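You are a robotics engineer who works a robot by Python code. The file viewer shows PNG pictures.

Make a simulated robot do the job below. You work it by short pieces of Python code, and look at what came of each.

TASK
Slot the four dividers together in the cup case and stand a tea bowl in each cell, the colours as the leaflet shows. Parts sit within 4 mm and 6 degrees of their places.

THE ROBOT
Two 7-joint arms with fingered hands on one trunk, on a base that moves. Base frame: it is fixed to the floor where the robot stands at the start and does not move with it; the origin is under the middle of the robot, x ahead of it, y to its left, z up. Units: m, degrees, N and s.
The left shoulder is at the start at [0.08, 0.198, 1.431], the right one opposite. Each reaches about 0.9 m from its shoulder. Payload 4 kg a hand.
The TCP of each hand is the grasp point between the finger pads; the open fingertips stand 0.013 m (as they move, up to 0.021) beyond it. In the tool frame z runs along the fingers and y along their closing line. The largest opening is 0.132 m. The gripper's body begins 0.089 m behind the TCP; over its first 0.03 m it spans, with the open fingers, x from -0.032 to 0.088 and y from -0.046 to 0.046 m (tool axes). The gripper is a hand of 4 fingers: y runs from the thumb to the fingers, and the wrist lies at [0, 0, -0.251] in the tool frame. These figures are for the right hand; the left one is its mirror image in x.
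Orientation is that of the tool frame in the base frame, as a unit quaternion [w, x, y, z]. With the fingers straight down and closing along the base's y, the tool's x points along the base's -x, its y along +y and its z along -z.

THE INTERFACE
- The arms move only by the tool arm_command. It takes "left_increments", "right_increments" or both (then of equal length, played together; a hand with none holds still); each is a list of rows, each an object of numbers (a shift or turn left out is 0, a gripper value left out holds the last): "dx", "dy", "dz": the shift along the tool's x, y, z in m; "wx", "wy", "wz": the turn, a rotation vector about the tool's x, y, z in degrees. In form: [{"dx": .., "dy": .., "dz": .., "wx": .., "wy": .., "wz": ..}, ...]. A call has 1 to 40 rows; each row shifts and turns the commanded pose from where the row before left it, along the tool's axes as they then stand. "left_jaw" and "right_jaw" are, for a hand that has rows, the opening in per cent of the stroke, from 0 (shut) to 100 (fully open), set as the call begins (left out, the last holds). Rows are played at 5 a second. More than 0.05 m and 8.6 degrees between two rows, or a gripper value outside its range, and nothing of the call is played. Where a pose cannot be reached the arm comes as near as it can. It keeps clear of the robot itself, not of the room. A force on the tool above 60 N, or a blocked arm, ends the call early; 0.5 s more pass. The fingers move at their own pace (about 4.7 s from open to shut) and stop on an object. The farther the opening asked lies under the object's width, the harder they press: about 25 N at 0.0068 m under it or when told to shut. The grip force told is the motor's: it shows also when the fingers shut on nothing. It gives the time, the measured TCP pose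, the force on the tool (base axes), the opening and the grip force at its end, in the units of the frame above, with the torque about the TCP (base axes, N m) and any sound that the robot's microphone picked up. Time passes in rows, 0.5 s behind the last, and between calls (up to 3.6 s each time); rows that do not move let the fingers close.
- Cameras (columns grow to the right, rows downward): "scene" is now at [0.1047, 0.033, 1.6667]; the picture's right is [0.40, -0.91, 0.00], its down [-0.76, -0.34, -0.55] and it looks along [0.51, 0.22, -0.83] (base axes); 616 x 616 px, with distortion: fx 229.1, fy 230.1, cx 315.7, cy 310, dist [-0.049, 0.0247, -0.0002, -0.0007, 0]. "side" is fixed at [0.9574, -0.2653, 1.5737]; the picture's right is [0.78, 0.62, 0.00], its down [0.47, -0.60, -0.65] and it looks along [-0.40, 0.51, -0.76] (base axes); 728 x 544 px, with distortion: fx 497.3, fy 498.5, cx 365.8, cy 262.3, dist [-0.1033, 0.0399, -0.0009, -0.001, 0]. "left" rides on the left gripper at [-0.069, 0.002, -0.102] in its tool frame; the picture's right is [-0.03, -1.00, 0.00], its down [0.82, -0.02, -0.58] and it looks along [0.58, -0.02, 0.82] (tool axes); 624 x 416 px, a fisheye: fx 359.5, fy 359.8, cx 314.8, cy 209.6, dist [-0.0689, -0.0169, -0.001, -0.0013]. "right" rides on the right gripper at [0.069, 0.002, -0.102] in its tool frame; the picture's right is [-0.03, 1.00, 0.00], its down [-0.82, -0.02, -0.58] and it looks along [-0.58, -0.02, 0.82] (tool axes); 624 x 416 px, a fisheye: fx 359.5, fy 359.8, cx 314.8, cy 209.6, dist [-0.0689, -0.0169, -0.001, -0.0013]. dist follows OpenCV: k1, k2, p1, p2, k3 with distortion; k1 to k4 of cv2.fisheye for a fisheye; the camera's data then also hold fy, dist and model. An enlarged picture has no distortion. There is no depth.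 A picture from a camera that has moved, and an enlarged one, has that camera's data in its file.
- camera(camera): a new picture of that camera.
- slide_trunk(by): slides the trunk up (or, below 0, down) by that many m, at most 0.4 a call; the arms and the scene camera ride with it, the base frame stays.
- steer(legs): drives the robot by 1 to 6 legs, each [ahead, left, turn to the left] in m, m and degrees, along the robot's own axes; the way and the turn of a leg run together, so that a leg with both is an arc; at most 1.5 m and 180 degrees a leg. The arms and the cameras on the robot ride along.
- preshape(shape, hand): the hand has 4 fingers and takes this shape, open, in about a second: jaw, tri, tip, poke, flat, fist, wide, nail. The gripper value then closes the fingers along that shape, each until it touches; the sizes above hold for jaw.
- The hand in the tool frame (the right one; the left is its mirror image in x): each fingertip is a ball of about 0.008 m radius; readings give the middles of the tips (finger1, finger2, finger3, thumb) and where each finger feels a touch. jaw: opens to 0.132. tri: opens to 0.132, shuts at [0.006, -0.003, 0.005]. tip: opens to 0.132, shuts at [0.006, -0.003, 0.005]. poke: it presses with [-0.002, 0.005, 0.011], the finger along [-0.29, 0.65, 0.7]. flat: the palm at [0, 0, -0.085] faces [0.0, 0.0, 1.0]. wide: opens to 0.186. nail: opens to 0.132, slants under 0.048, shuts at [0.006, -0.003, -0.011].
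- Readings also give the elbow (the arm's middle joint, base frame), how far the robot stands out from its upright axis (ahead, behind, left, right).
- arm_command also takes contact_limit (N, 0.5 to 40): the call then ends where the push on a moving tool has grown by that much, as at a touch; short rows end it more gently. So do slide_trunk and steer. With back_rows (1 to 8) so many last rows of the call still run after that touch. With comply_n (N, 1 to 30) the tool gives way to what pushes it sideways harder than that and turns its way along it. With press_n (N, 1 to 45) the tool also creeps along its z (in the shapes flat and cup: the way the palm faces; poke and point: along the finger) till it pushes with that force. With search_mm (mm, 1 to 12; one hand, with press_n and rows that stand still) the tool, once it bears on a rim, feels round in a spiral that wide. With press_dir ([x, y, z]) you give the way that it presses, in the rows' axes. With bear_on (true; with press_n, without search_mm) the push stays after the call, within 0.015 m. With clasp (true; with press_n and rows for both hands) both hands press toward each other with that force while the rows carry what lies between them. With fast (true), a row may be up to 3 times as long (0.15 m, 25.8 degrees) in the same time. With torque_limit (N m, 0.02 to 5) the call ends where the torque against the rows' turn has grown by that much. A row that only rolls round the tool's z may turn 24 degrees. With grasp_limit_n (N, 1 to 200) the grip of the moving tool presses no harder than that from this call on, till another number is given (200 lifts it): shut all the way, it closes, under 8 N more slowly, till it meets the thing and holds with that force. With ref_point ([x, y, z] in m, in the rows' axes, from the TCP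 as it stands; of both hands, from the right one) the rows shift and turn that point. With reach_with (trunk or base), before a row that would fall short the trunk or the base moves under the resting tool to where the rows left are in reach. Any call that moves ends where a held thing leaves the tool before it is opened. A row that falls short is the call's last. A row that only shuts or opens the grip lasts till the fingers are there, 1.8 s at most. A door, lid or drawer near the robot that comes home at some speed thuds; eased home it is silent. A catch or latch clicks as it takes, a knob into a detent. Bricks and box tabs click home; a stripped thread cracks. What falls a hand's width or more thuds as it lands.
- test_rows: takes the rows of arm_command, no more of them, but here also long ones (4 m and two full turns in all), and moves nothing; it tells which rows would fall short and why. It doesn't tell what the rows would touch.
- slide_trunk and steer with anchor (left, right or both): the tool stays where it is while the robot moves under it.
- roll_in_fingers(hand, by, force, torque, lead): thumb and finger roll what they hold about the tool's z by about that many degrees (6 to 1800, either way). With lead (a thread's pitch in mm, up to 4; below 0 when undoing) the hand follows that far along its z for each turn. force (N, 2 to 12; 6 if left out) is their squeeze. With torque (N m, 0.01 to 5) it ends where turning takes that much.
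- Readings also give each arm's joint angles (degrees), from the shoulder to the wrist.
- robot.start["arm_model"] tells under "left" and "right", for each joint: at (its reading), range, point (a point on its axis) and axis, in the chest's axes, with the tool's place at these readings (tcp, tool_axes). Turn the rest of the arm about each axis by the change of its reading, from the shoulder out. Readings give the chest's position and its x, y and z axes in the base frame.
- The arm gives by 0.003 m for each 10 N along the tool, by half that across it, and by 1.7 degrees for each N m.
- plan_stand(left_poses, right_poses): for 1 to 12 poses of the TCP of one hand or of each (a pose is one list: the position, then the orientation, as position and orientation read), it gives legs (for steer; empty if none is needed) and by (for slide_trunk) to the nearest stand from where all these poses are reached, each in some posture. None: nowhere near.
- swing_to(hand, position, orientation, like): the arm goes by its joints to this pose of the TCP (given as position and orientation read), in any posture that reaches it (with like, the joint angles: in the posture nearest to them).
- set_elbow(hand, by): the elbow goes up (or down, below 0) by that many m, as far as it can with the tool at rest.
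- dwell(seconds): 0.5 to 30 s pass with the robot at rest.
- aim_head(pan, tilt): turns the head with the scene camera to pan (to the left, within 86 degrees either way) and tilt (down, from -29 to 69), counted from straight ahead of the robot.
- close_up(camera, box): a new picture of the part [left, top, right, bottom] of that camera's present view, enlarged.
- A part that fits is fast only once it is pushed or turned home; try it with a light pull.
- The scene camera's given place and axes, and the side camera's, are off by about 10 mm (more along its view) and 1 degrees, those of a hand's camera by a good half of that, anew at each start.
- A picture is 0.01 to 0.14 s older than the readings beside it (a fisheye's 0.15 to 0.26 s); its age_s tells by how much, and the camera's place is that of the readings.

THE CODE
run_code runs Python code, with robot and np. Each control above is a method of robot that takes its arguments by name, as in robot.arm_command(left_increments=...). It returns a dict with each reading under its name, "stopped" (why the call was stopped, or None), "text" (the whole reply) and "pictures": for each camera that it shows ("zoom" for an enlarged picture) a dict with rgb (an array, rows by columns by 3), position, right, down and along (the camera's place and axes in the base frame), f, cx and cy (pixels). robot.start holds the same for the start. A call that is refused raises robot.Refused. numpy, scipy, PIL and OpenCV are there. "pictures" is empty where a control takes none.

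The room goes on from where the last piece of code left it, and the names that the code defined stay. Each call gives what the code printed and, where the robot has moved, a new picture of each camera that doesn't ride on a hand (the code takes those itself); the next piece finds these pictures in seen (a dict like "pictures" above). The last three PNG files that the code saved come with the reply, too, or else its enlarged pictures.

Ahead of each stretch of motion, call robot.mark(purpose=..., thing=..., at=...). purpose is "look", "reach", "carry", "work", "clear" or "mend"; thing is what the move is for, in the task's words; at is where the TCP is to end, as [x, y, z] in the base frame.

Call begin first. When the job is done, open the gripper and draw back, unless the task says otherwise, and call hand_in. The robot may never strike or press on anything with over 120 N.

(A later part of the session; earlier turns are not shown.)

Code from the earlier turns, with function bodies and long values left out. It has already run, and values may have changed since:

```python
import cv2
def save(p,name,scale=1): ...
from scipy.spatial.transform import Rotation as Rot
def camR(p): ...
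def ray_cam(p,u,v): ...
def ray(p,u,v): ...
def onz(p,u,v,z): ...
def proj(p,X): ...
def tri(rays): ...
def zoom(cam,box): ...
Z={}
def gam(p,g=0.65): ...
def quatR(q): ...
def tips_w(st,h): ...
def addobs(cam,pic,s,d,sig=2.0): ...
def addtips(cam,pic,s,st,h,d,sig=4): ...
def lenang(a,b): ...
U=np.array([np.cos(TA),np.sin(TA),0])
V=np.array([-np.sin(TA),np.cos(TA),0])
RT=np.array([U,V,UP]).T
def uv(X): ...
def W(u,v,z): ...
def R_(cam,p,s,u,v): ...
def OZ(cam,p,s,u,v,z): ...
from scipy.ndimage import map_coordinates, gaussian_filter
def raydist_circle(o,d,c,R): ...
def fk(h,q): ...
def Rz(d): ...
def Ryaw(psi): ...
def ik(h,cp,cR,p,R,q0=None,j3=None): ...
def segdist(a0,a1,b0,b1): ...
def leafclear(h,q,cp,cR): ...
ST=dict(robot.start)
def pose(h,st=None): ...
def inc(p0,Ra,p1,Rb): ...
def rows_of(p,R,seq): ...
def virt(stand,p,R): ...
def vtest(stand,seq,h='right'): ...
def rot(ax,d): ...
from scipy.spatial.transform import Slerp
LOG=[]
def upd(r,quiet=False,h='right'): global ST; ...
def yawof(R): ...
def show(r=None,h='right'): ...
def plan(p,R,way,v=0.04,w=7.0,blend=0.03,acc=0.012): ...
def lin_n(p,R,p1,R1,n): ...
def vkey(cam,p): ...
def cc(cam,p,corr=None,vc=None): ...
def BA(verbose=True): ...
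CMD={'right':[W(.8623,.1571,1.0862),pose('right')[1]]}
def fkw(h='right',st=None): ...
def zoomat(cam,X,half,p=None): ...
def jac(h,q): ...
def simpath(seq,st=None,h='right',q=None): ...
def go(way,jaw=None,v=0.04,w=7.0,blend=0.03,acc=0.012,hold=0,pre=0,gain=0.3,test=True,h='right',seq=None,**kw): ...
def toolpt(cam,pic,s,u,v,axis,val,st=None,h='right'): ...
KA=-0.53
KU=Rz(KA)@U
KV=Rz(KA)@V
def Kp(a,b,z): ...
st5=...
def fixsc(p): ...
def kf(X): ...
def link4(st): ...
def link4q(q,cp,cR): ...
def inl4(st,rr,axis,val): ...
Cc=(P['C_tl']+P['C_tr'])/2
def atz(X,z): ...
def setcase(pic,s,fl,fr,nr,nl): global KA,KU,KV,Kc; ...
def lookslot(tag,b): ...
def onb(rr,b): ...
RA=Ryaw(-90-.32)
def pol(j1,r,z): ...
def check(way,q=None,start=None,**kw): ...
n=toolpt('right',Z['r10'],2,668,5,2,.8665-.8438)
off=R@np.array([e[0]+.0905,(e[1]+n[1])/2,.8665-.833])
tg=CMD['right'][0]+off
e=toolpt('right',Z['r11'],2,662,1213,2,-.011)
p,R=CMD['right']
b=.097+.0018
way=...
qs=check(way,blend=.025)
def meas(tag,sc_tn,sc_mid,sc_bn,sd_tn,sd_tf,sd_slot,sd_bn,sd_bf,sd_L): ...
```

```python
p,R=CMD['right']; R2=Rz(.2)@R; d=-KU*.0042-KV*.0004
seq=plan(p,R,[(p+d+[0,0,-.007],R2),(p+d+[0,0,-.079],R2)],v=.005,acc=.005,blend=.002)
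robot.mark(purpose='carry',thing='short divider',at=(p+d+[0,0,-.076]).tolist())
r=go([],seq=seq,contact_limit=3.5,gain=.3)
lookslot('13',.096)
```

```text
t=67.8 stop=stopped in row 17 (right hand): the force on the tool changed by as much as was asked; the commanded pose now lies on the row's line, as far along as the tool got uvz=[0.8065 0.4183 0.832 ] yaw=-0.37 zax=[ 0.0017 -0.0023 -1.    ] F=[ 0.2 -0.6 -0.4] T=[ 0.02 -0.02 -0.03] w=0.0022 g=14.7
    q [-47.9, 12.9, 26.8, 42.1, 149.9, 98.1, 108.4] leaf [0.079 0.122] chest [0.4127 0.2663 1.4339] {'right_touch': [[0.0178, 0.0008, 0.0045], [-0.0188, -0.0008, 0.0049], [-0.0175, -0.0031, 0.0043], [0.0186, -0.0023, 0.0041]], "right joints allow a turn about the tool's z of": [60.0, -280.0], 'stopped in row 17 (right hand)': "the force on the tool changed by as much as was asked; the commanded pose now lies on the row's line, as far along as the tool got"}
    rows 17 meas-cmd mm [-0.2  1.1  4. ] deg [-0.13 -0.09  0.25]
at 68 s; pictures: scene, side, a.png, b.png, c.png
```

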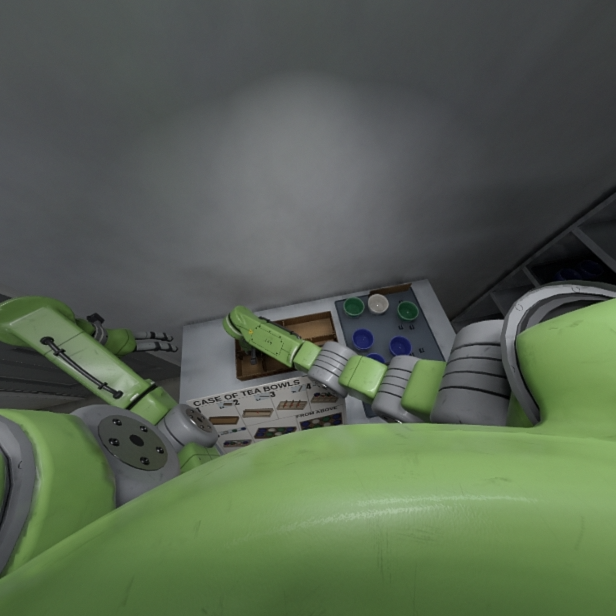

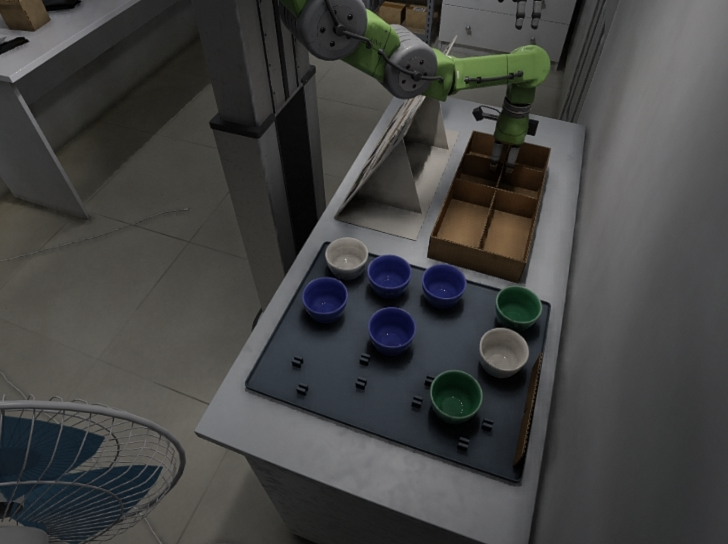

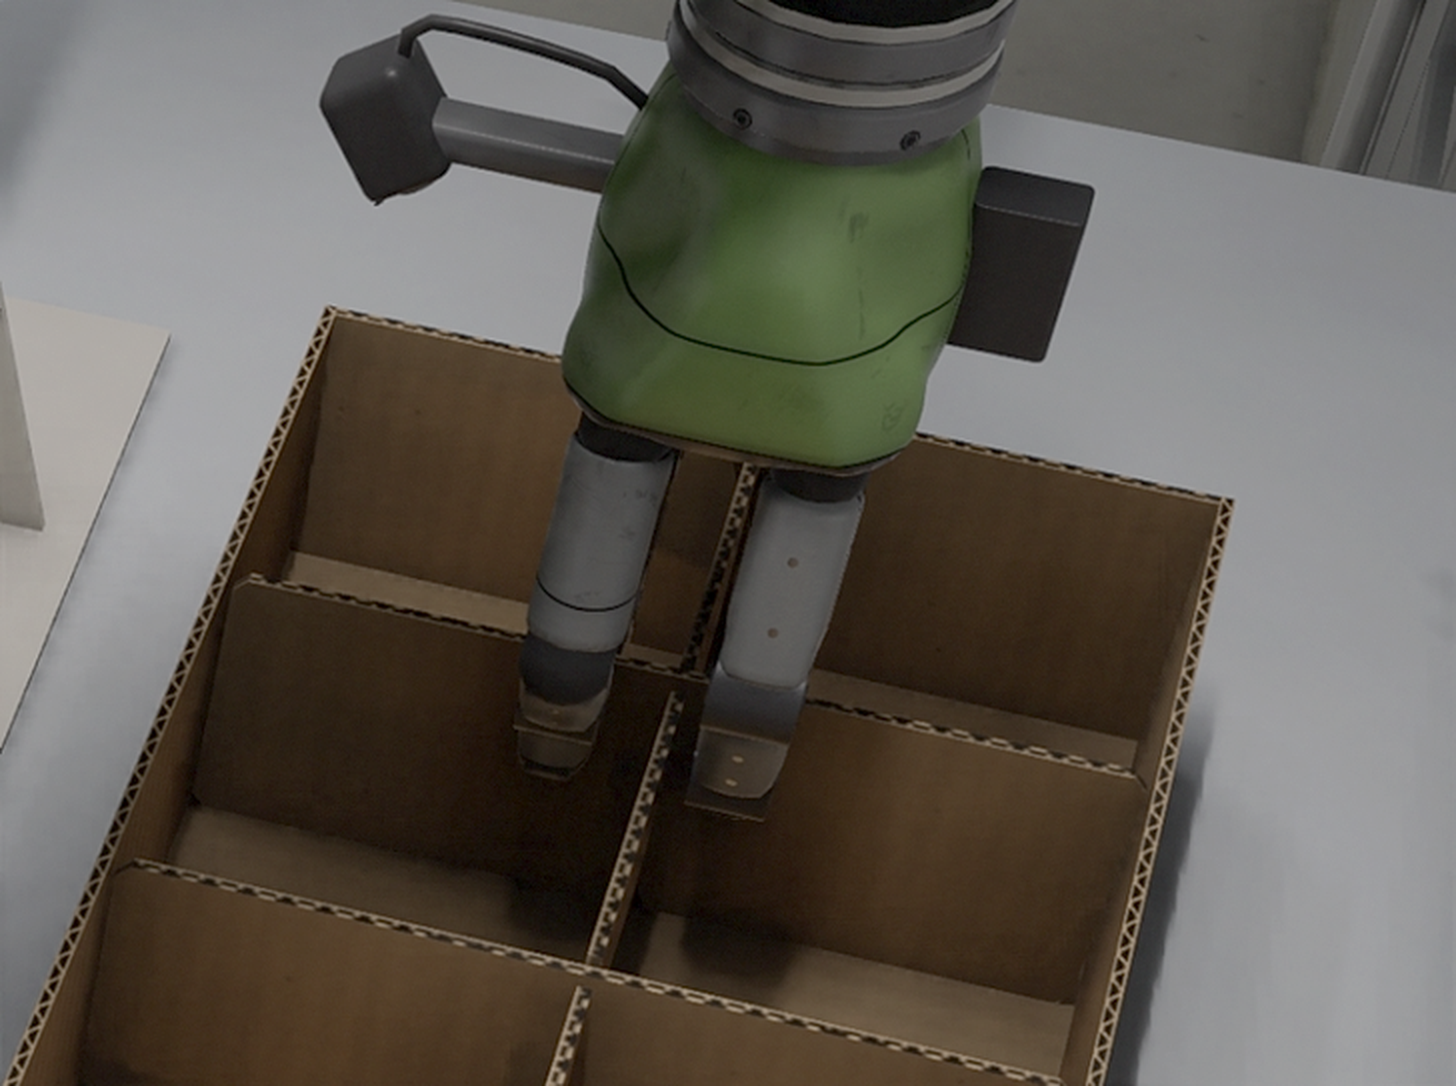

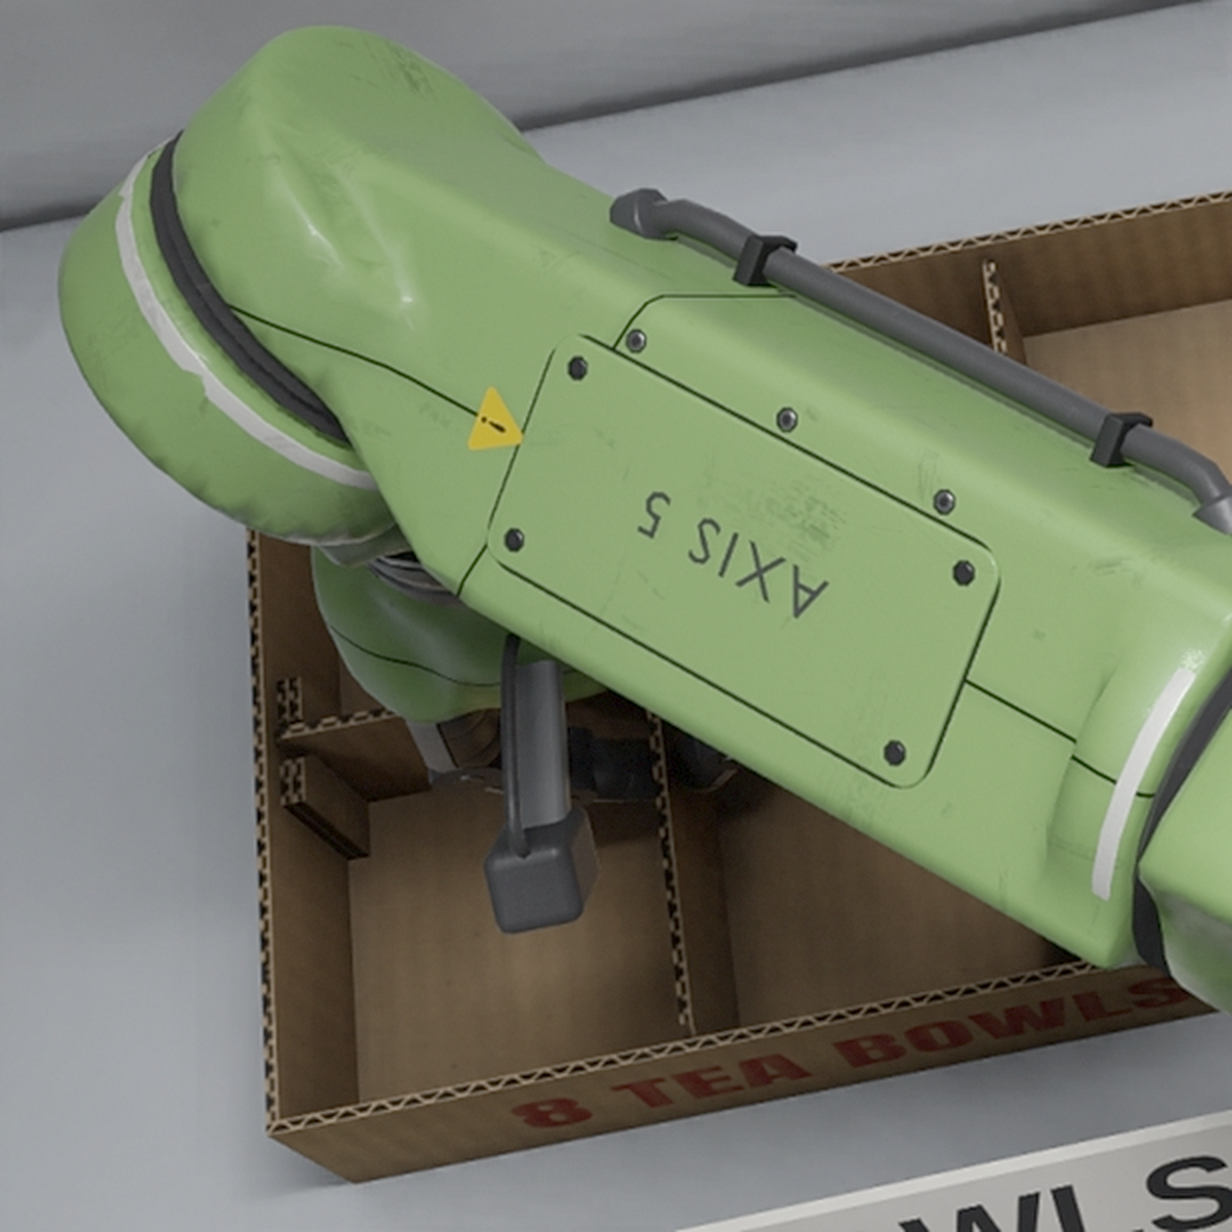

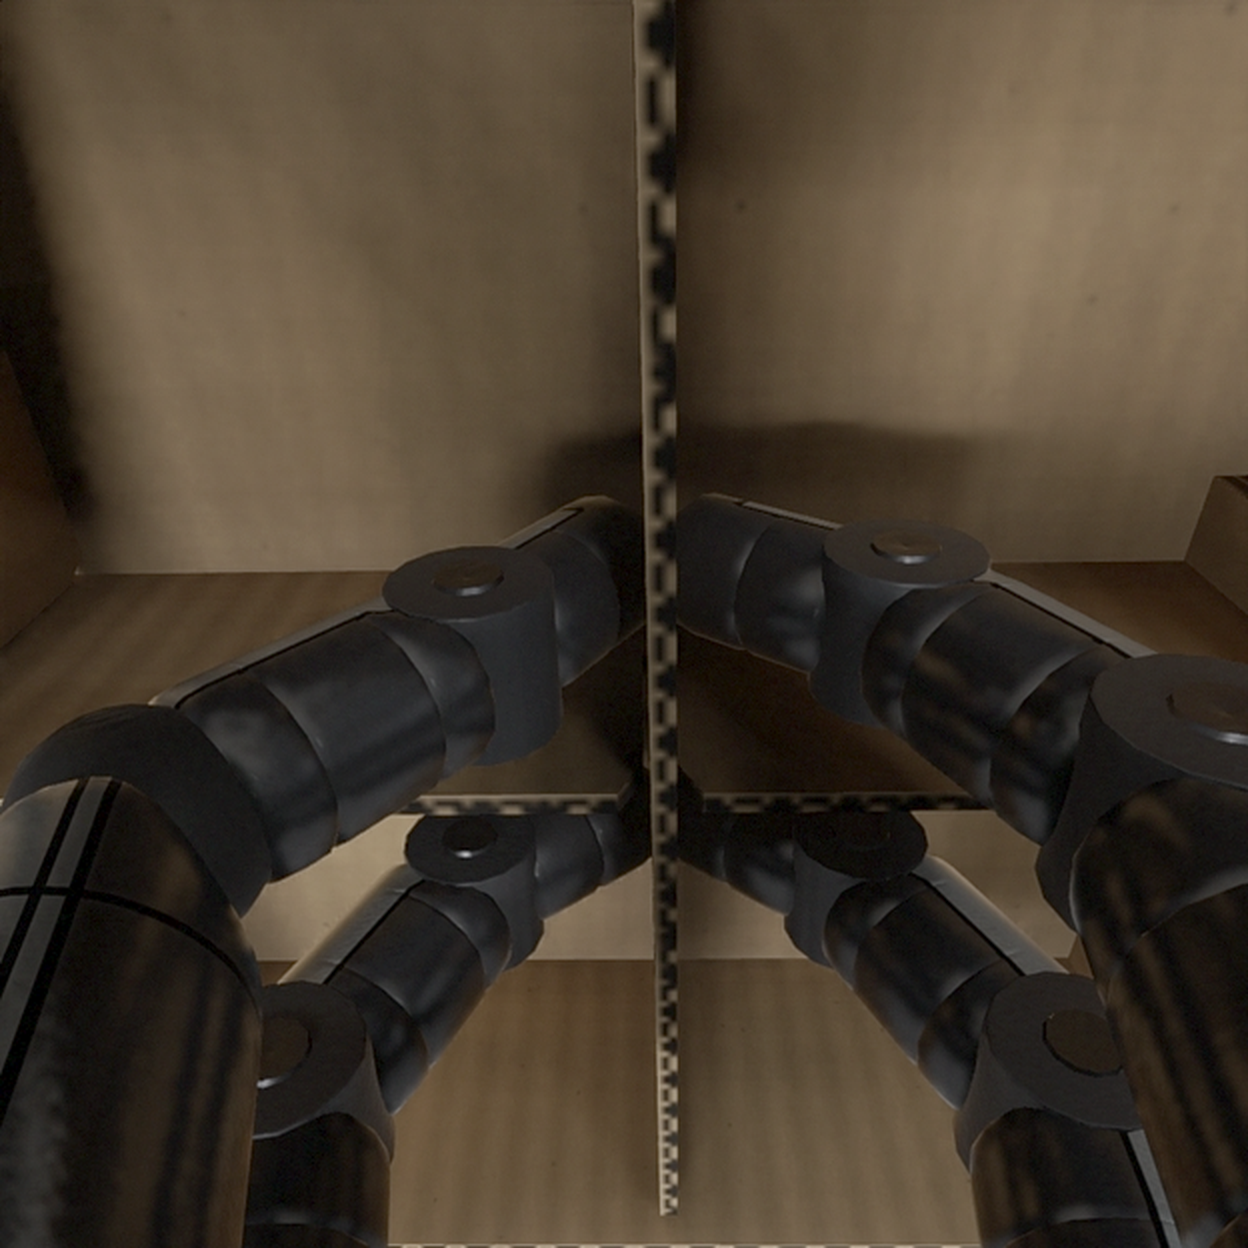

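```python
for n,x,xx in [('f knuckle',(598,262),.026),('th knuckle',(879,303),.018),('palm f',(641,100),.018),('palm th',(940,55),-.018),('f distal',(625,340),.026)]:
    print(n,toolpt('side',Z['sd5'],2,*x,0,xx,st5))
wa=fixsc(zoom('scene',[300,150,450,300])); wb=zoom('side',[560,200,727,520]); wc=Z['sc_far']; wd=seen['side']
def wallimg(cam,p,u0,vs,zs):
    X=np.array([[u0,v,z] for z in zs for v in vs])@RT.T
    px=proj(cc(cam,p),X); g=gaussian_filter(p['rgb'].astype(float).mean(2),1.0)
    I=map_coordinates(g,[px[:,1],px[:,0]],order=1,cval=np.nan).reshape(len(zs),len(vs))
    m=~np.isnan(I); I0=np.where(m,np.log(np.nan_to_num(I,nan=1)+1),0)
    f=lambda s:gaussian_filter(I0,s)/np.maximum(gaussian_filter(m*1.,s),1e-6)
    ok=gaussian_filter(m*1.,6,mode='constant')>.98
    return np.where(ok,f(1.5)-f(7),np.nan)
vs=np.arange(.15,-.22,-.002); zs=np.arange(1.15,.86,-.002)
for u0 in np.arange(.985,1.035,.003):
    A_=wallimg('scene',wa,u0,vs,zs); B_=wallimg('side',wb,u0,vs,zs); m=~np.isnan(A_+B_)
    print(round(u0,3),m.sum(),np.corrcoef(A_[m],B_[m])[0,1].round(3))
A_=wallimg('scene',wa,1.005,vs,zs); B_=wallimg('side',wb,1.005,vs,zs)
save(np.clip(np.nan_to_num(np.hstack([A_,B_]))*8000+128,0,255).astype(np.uint8),'a.png',3)
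```

```text
f knuckle [ 0.026   0.0467 -0.0383]
th knuckle [ 0.018  -0.0495 -0.0413]
palm f [ 0.018   0.0448 -0.1003]
palm th [-0.018  -0.0452 -0.1167]
f distal [ 0.026   0.0315 -0.008 ]
0.985 17300 0.103
0.988 17330 -0.006
0.991 17367 -0.067
0.994 17395 -0.135
0.997 17430 -0.066
1.0 17460 0.317
1.003 17494 0.754
1.006 17523 0.54
1.009 17555 0.144
1.012 17586 -0.038
1.015 17617 -0.11
1.018 17647 -0.088
1.021 17677 -0.057
1.024 17708 -0.035
1.027 17736 -0.045
1.03 17767 -0.042
1.033 17796 0.005
at 68 s; pictures: a.png
```

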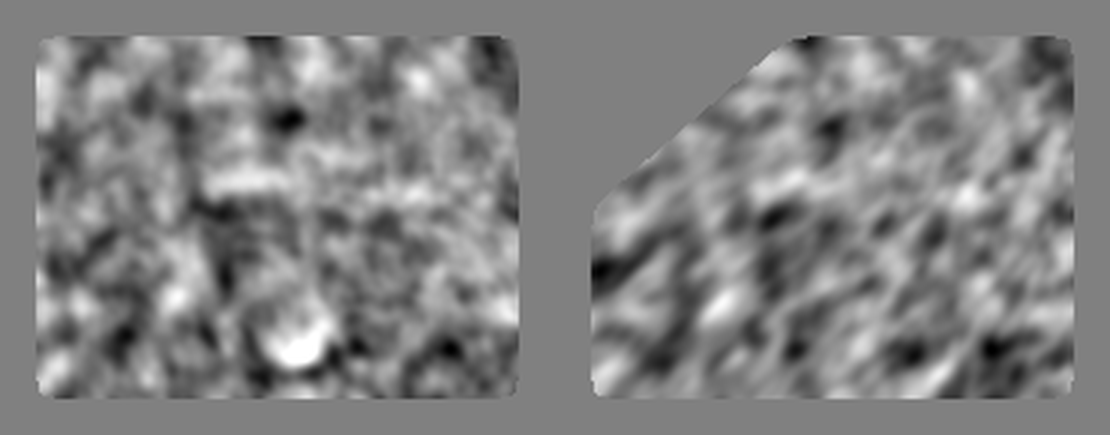

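```python
p,R=CMD['right']
GC=rot(U,-6)@Ryaw(-90); RC=Rz(-.42)@rot(-V,16)@GC
def tcp_for(tipc,R): return tipc-R@np.array([0,0,.005])
hovC=tcp_for(atz(Cc,.864)-U*.006,RC); grC=tcp_for(atz(Cc,.828)-U*.002,RC)
Rmid=Slerp([0,1],Rot.from_matrix([R,RC]))(.9).as_matrix()
way=[(p+[0,0,.065]-V*.04,R),(W(.895,-.12,.895),Rmid),(hovC,RC)]
full=[(p+[0,0,.04],R)]+way+[(grC,RC)]
qs=check(full,blend=.035)
t=robot.test_rows(right_increments=rows_of(p,R,plan(p,R,full,blend=.035)))['text']; print(t)
assert t.startswith('every') and qs[:,4].max()<164
robot.mark(purpose='clear',thing='short divider',at=(p+[0,0,.04]).tolist())
r=go([(p+[0,0,.04],R)],jaw=0.016,pre=2)
robot.mark(purpose='reach',thing='short divider',at=grC.tolist())
r=go(way,blend=.035,acc=.007,gain=.5)
st14=dict(ST)
Z['r14']=zoom('right',[140,0,490,370]); save(gam(Z['r14']),'b.png',2)
Z['sd14']=zoomat('side',Cc+[0,0,.05],95); save(gam(Z['sd14']),'c.png',2)
Z['sc14']=fixsc(zoom('scene',[228,285,348,405])); save(gam(Z['sc14']),'a.png',2)
```

```text
min [-48. -26.  25.  42. 141.  78.  98.] max [ 27.  13.  48.  77. 159. 115. 132.] end [ 26.   7.  25.  51. 159.  78. 132.] fold 124.0 leaf [0.079 0.123] n 21
every row is in reach
right fingertips at the last pose, as now bent (base frame): [[0.954, 0.169, 0.827], [0.965, 0.135, 0.83], [0.952, 0.131, 0.826], [0.942, 0.165, 0.824]]
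t=70.2 stop=None uvz=[0.8067 0.4171 0.8739] yaw=-0.37 zax=[ 0.0017 -0.0023 -1.    ] F=[ 0.1 -0.   0.4] T=[-0.02 -0.02  0.01] w=0.0179 g=0.1
    q [-47.8, 8.2, 34.2, 46.5, 145.4, 107.9, 103.8] leaf [0.092 0.127] chest [0.4126 0.2663 1.4339] {"right joints allow a turn about the tool's z of": [70.0, -280.0]}
    rows 6 meas-cmd mm [ 0.2 -1.2  1.9] deg [-0. -0.  0.]
t=75.1 stop=None uvz=[ 0.948  -0.1551  0.8669] yaw=-92.22 zax=[ 0.2743 -0.1042 -0.956 ] F=[ 0.7 -0.  -0.2] T=[ 0.02 -0.01  0.02] w=0.0179 g=0.1
    q [27.2, 2.8, 29.9, 57.5, 156.4, 87.1, 128.8] leaf [0.219 0.187] chest [0.4128 0.2648 1.4336] {"right joints allow a turn about the tool's z of": [40.0, -300.0]}
    rows 22 meas-cmd mm [-2.5 -2.  -1.9] deg [ 0.18 -0.07 -0.14]
at 75 s; pictures: scene, side, b.png, c.png, a.png
```

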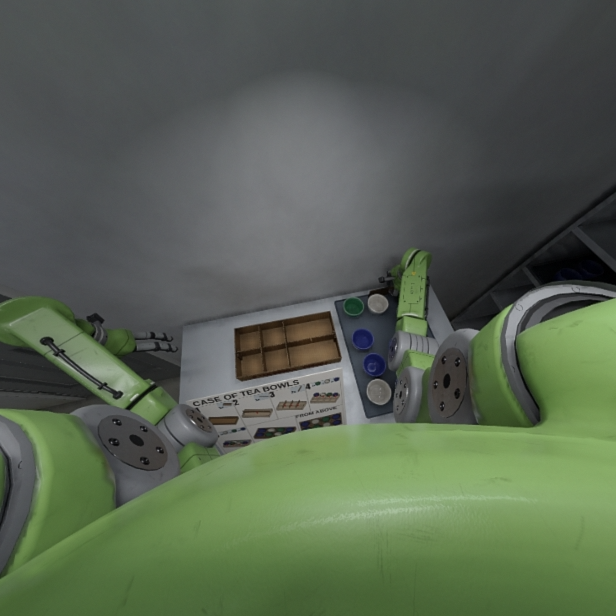

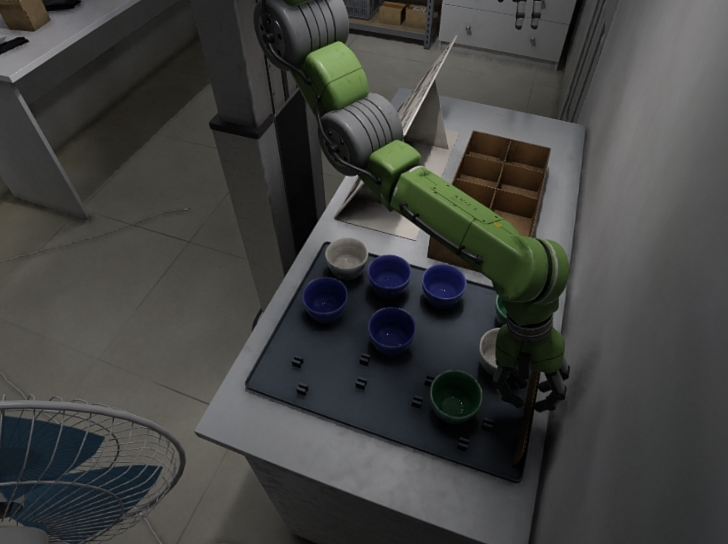

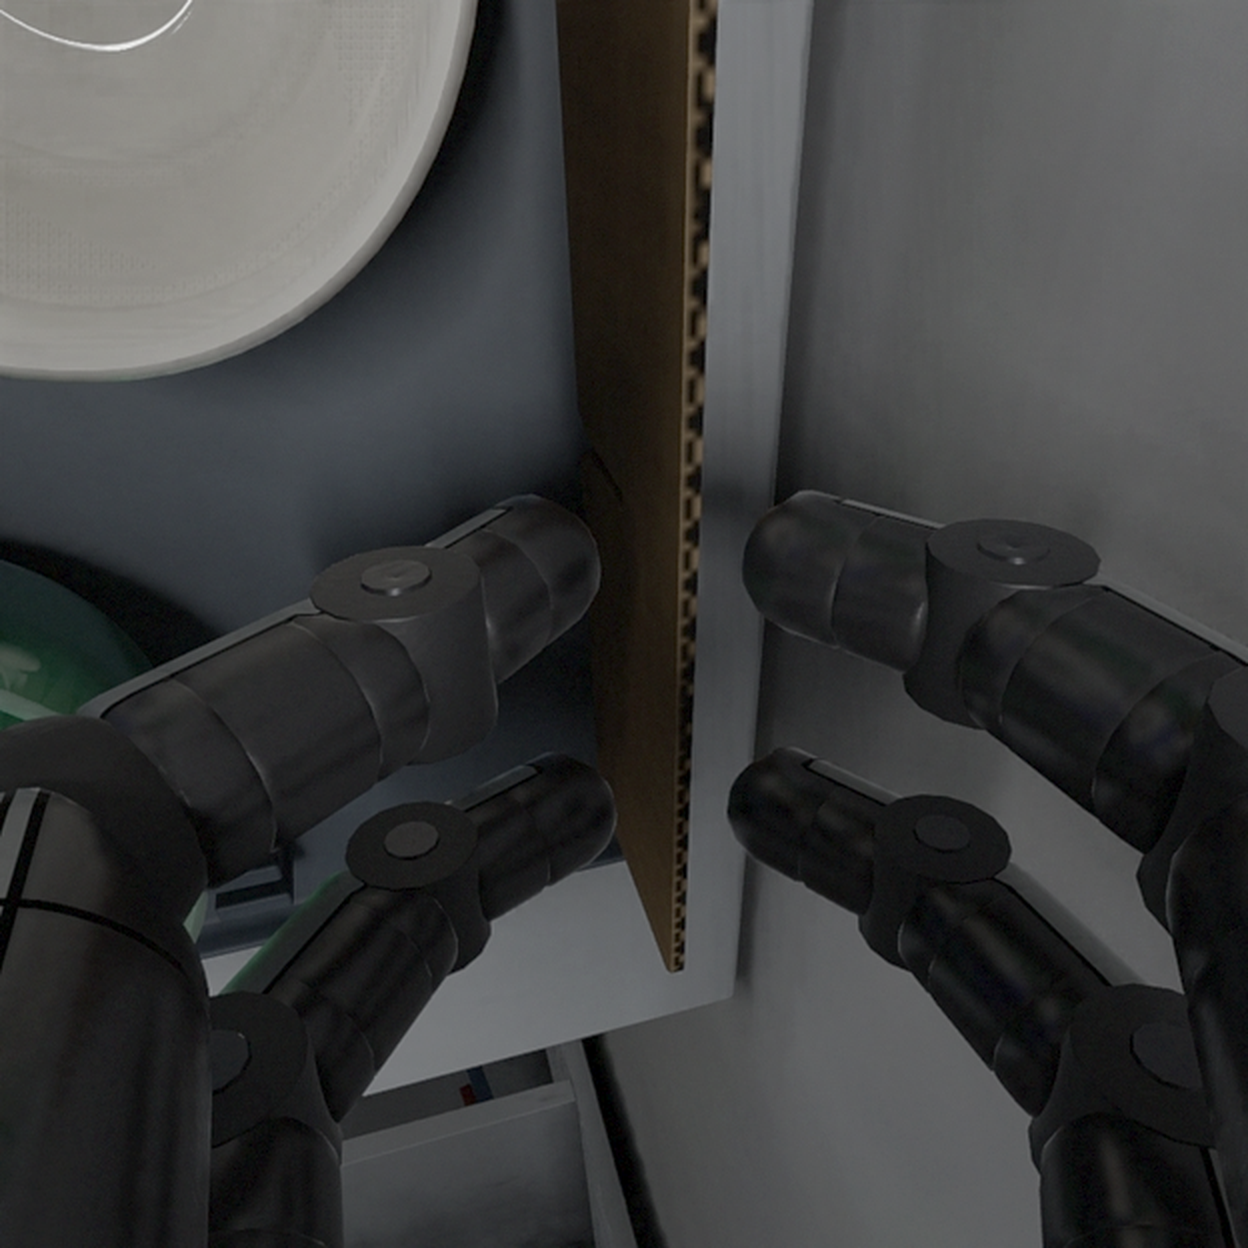

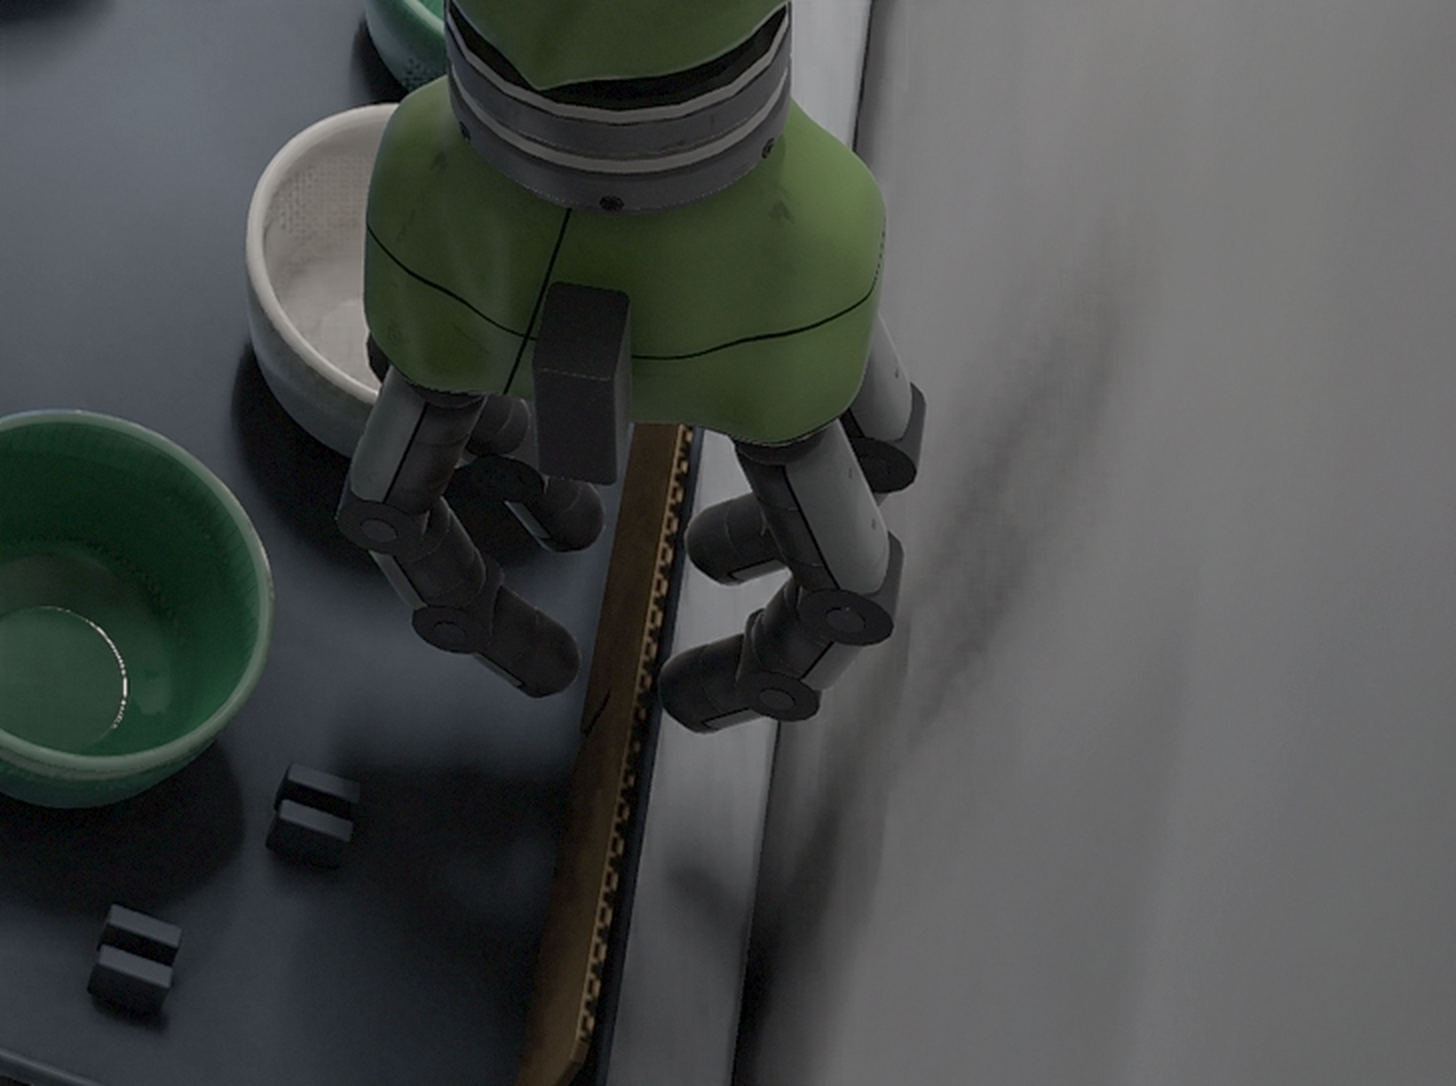

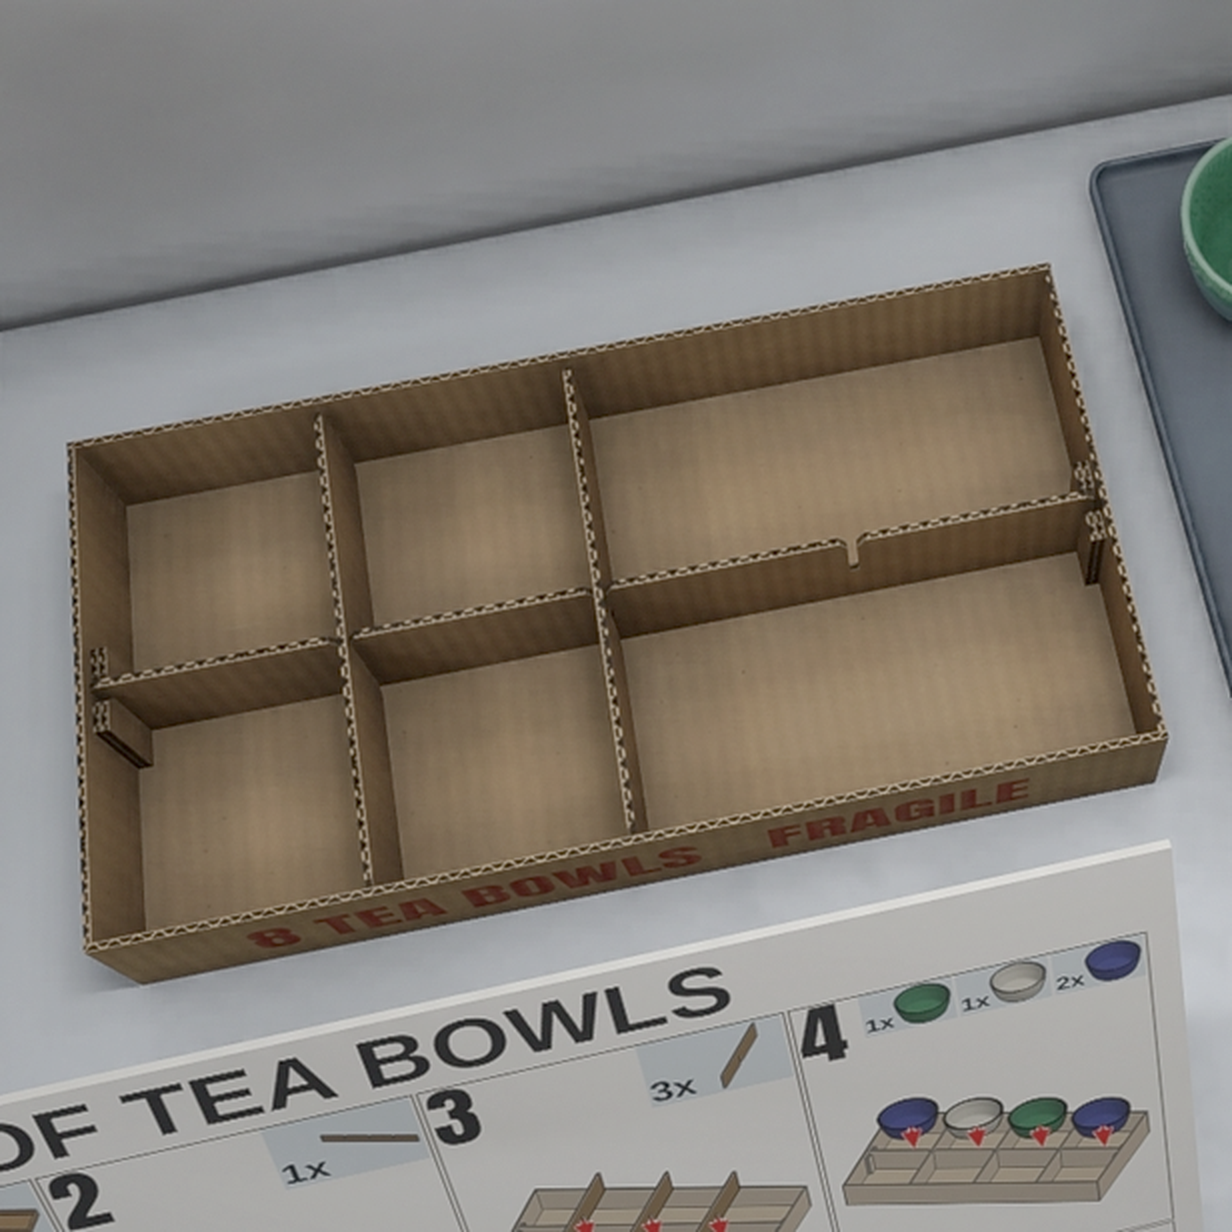

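```python
def shift(a,b,box):
    x0,y0,x1,y1=box; f=lambda p:p['rgb'][y0:y1,x0:x1].astype(np.float32).mean(2)
    win=cv2.createHanningWindow((x1-x0,y1-y0),cv2.CV_32F); return np.round(cv2.phaseCorrelate(f(a),f(b),win)[0],2)
zc=zoom('side',[400,115,600,295])
print('side leaflet',shift(Z['sd_case'],zc,(40,250,150,400)),shift(Z['sd_case'],zc,(160,30,260,140)),'table',shift(Z['sd_case'],zc,(560,0,680,90)))
print('scene leaflet',shift(Z['sc10'],Z['sc14'],(300,460,600,610)),'tray',shift(Z['sc10'],Z['sc14'],(520,30,615,125)),'case',shift(Z['sc10'],Z['sc14'],(20,200,140,500)))
print('scene leaflet 7-10',shift(Z['sc7'],Z['sc10'],(300,460,600,610)))
print(ST['trunk travel left (down, up)'])
tw=tips_w(ST,'right'); print(uv(tw))
for i,x in enumerate([(723,545),(700,692),(541,657),(568,515)]): print(uv(OZ('side',Z['sd14'],2,*x,tw[i][2])))
print('C',uv(OZ('side',Z['sd14'],2,660,600,.8438)),uv(OZ('side',Z['sd14'],2,632,760,.8438)),uv(OZ('right',Z['r14'],2,677,969,.8438)),uv(OZ('right',Z['r14'],2,703,5,.8438)))
for s_ in LOG[-12:]: print(s_['clock'],s_['right_joint angles'],uv(s_['right_elbow']))
```

```text
side leaflet [-0.06  0.03] [-0.03  0.  ] table [ 0.03 -0.06]
scene leaflet [-0.03  2.06] tray [0.09 0.49] case [-1.92  1.73]
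scene leaflet 7-10 [-0.01 -0.18]
[-0.843, -0.003]
[[ 0.9654 -0.1378  0.8646]
 [ 0.9636 -0.1742  0.8678]
 [ 0.9345 -0.1734  0.8595]
 [ 0.9346 -0.1371  0.8562]]
[ 0.9655 -0.1384  0.8646]
[ 0.9646 -0.1751  0.8678]
[ 0.934  -0.1743  0.8595]
[ 0.9348 -0.138   0.8562]
C [ 0.9584 -0.1441  0.8438] [ 0.9579 -0.1824  0.8438] [ 0.9577 -0.2428  0.8438] [ 0.9597 -0.0871  0.8438]
35.6 [64.1, -32.0, 47.6, 71.7, 146.8, 105.7, -7.4] [0.485  0.0755 1.1398]
40.8 [-38.0, -7.2, 37.8, 69.5, 136.6, 124.4, 85.7] [0.5662 0.1238 1.141 ]
42.0 [-38.0, -18.2, 65.8, 43.6, 144.0, 111.1, 93.1] [0.5656 0.129  1.1857]
45.6 [-38.0, -12.4, 54.9, 41.0, 149.0, 100.7, 97.6] [0.573  0.1314 1.171 ]
47.9 [-38.0, -15.2, 59.7, 43.2, 146.4, 106.3, 94.9] [0.5693 0.1286 1.1758]
54.0 [83.7, -52.7, 63.2, 75.7, 147.4, 104.7, 63.5] [0.4819 0.1363 1.1709]
55.5 [83.9, -49.9, 58.0, 73.7, 150.3, 98.0, 66.9] [0.4845 0.1371 1.1614]
57.0 [83.7, -49.9, 57.9, 73.7, 150.3, 97.9, 67.0] [0.4845 0.1371 1.1614]
63.6 [-47.3, 6.1, 40.3, 47.1, 142.1, 114.4, 100.5] [0.6029 0.1927 1.1763]
67.8 [-47.9, 12.9, 26.8, 42.1, 149.9, 98.1, 108.4] [0.6042 0.1941 1.1621]
70.2 [-47.8, 8.2, 34.2, 46.5, 145.4, 107.9, 103.8] [0.6004 0.1897 1.1669]
75.1 [27.2, 2.8, 29.9, 57.5, 156.4, 87.1, 128.8] [0.6066 0.0101 1.145 ]
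at 75 s; pictures: 206_zoom.png
```

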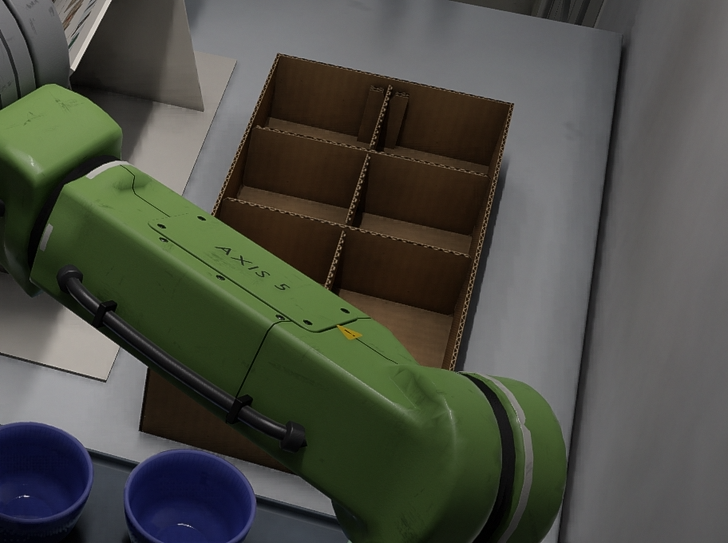

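```python
p,R=CMD['right']; d=U*.0068+V*.002
seq=plan(p,R,[(p+d+[0,0,-.004],RC),(p+d+[0,0,-.034],RC)],v=.005,acc=.005,blend=.002)
robot.mark(purpose='reach',thing='short divider',at=(p+d+[0,0,-.034]).tolist())
r=go([],seq=seq,contact_limit=3,gain=.3)
if not r['stopped']:
    r=go([],jaw=0,hold=2,gain=0,grasp_limit_n=14)
print(uv(tips_w(ST,'right')))
Z['r15']=zoom('right',[140,0,490,370]); save(gam(Z['r15']),'b.png',2)
Z['sd15']=zoomat('side',Cc+[0,0,.0],110); save(gam(Z['sd15']),'c.png',2)
```

```text
t=78.0 stop=None uvz=[ 0.9559 -0.1531  0.8335] yaw=-92.40 zax=[ 0.2737 -0.1074 -0.9558] F=[-0.3  0.2  0.1] T=[ 0.02 -0.01  0.  ] w=0.0179 g=0.0
    q [26.4, 7.3, 24.2, 52.6, 159.2, 79.1, 132.4] leaf [0.218 0.187] chest [0.4127 0.265  1.4336] {"right joints allow a turn about the tool's z of": [40.0, -310.0]}
    rows 9 meas-cmd mm [-0.1 -1.  -0.3] deg [ 0.04 -0.06 -0.32]
t=79.5 stop=None uvz=[ 0.9557 -0.1533  0.8333] yaw=-92.38 zax=[ 0.2742 -0.1046 -0.956 ] F=[-0.3  0.2  0.1] T=[ 0.02 -0.01  0.01] w=0.0023 g=14.0
    q [26.4, 7.3, 24.2, 52.5, 159.2, 79.1, 132.4] leaf [0.218 0.187] chest [0.4128 0.2648 1.4336] {'left_mean force': [0.01, 0.11, -0.09], 'right_mean force': [-0.06, 0.1, 0.37], 'right_touch': [[0.018, 0.0008, 0.0033], [-0.0187, 0.0012, 0.0046], [-0.0184, -0.0022, 0.0031], [0.0183, -0.0015, 0.0032]], "right joints allow a turn about the tool's z of": [40.0, -310.0]}
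    rows 2 meas-cmd mm [-0.2 -0.8 -0.4] deg [ 0.17 -0.04 -0.07]
[[ 0.9649 -0.1361  0.8298]
 [ 0.9626 -0.1712  0.8319]
 [ 0.9499 -0.1714  0.8289]
 [ 0.951  -0.1363  0.8258]]
at 80 s; pictures: scene, side, b.png, c.png
```

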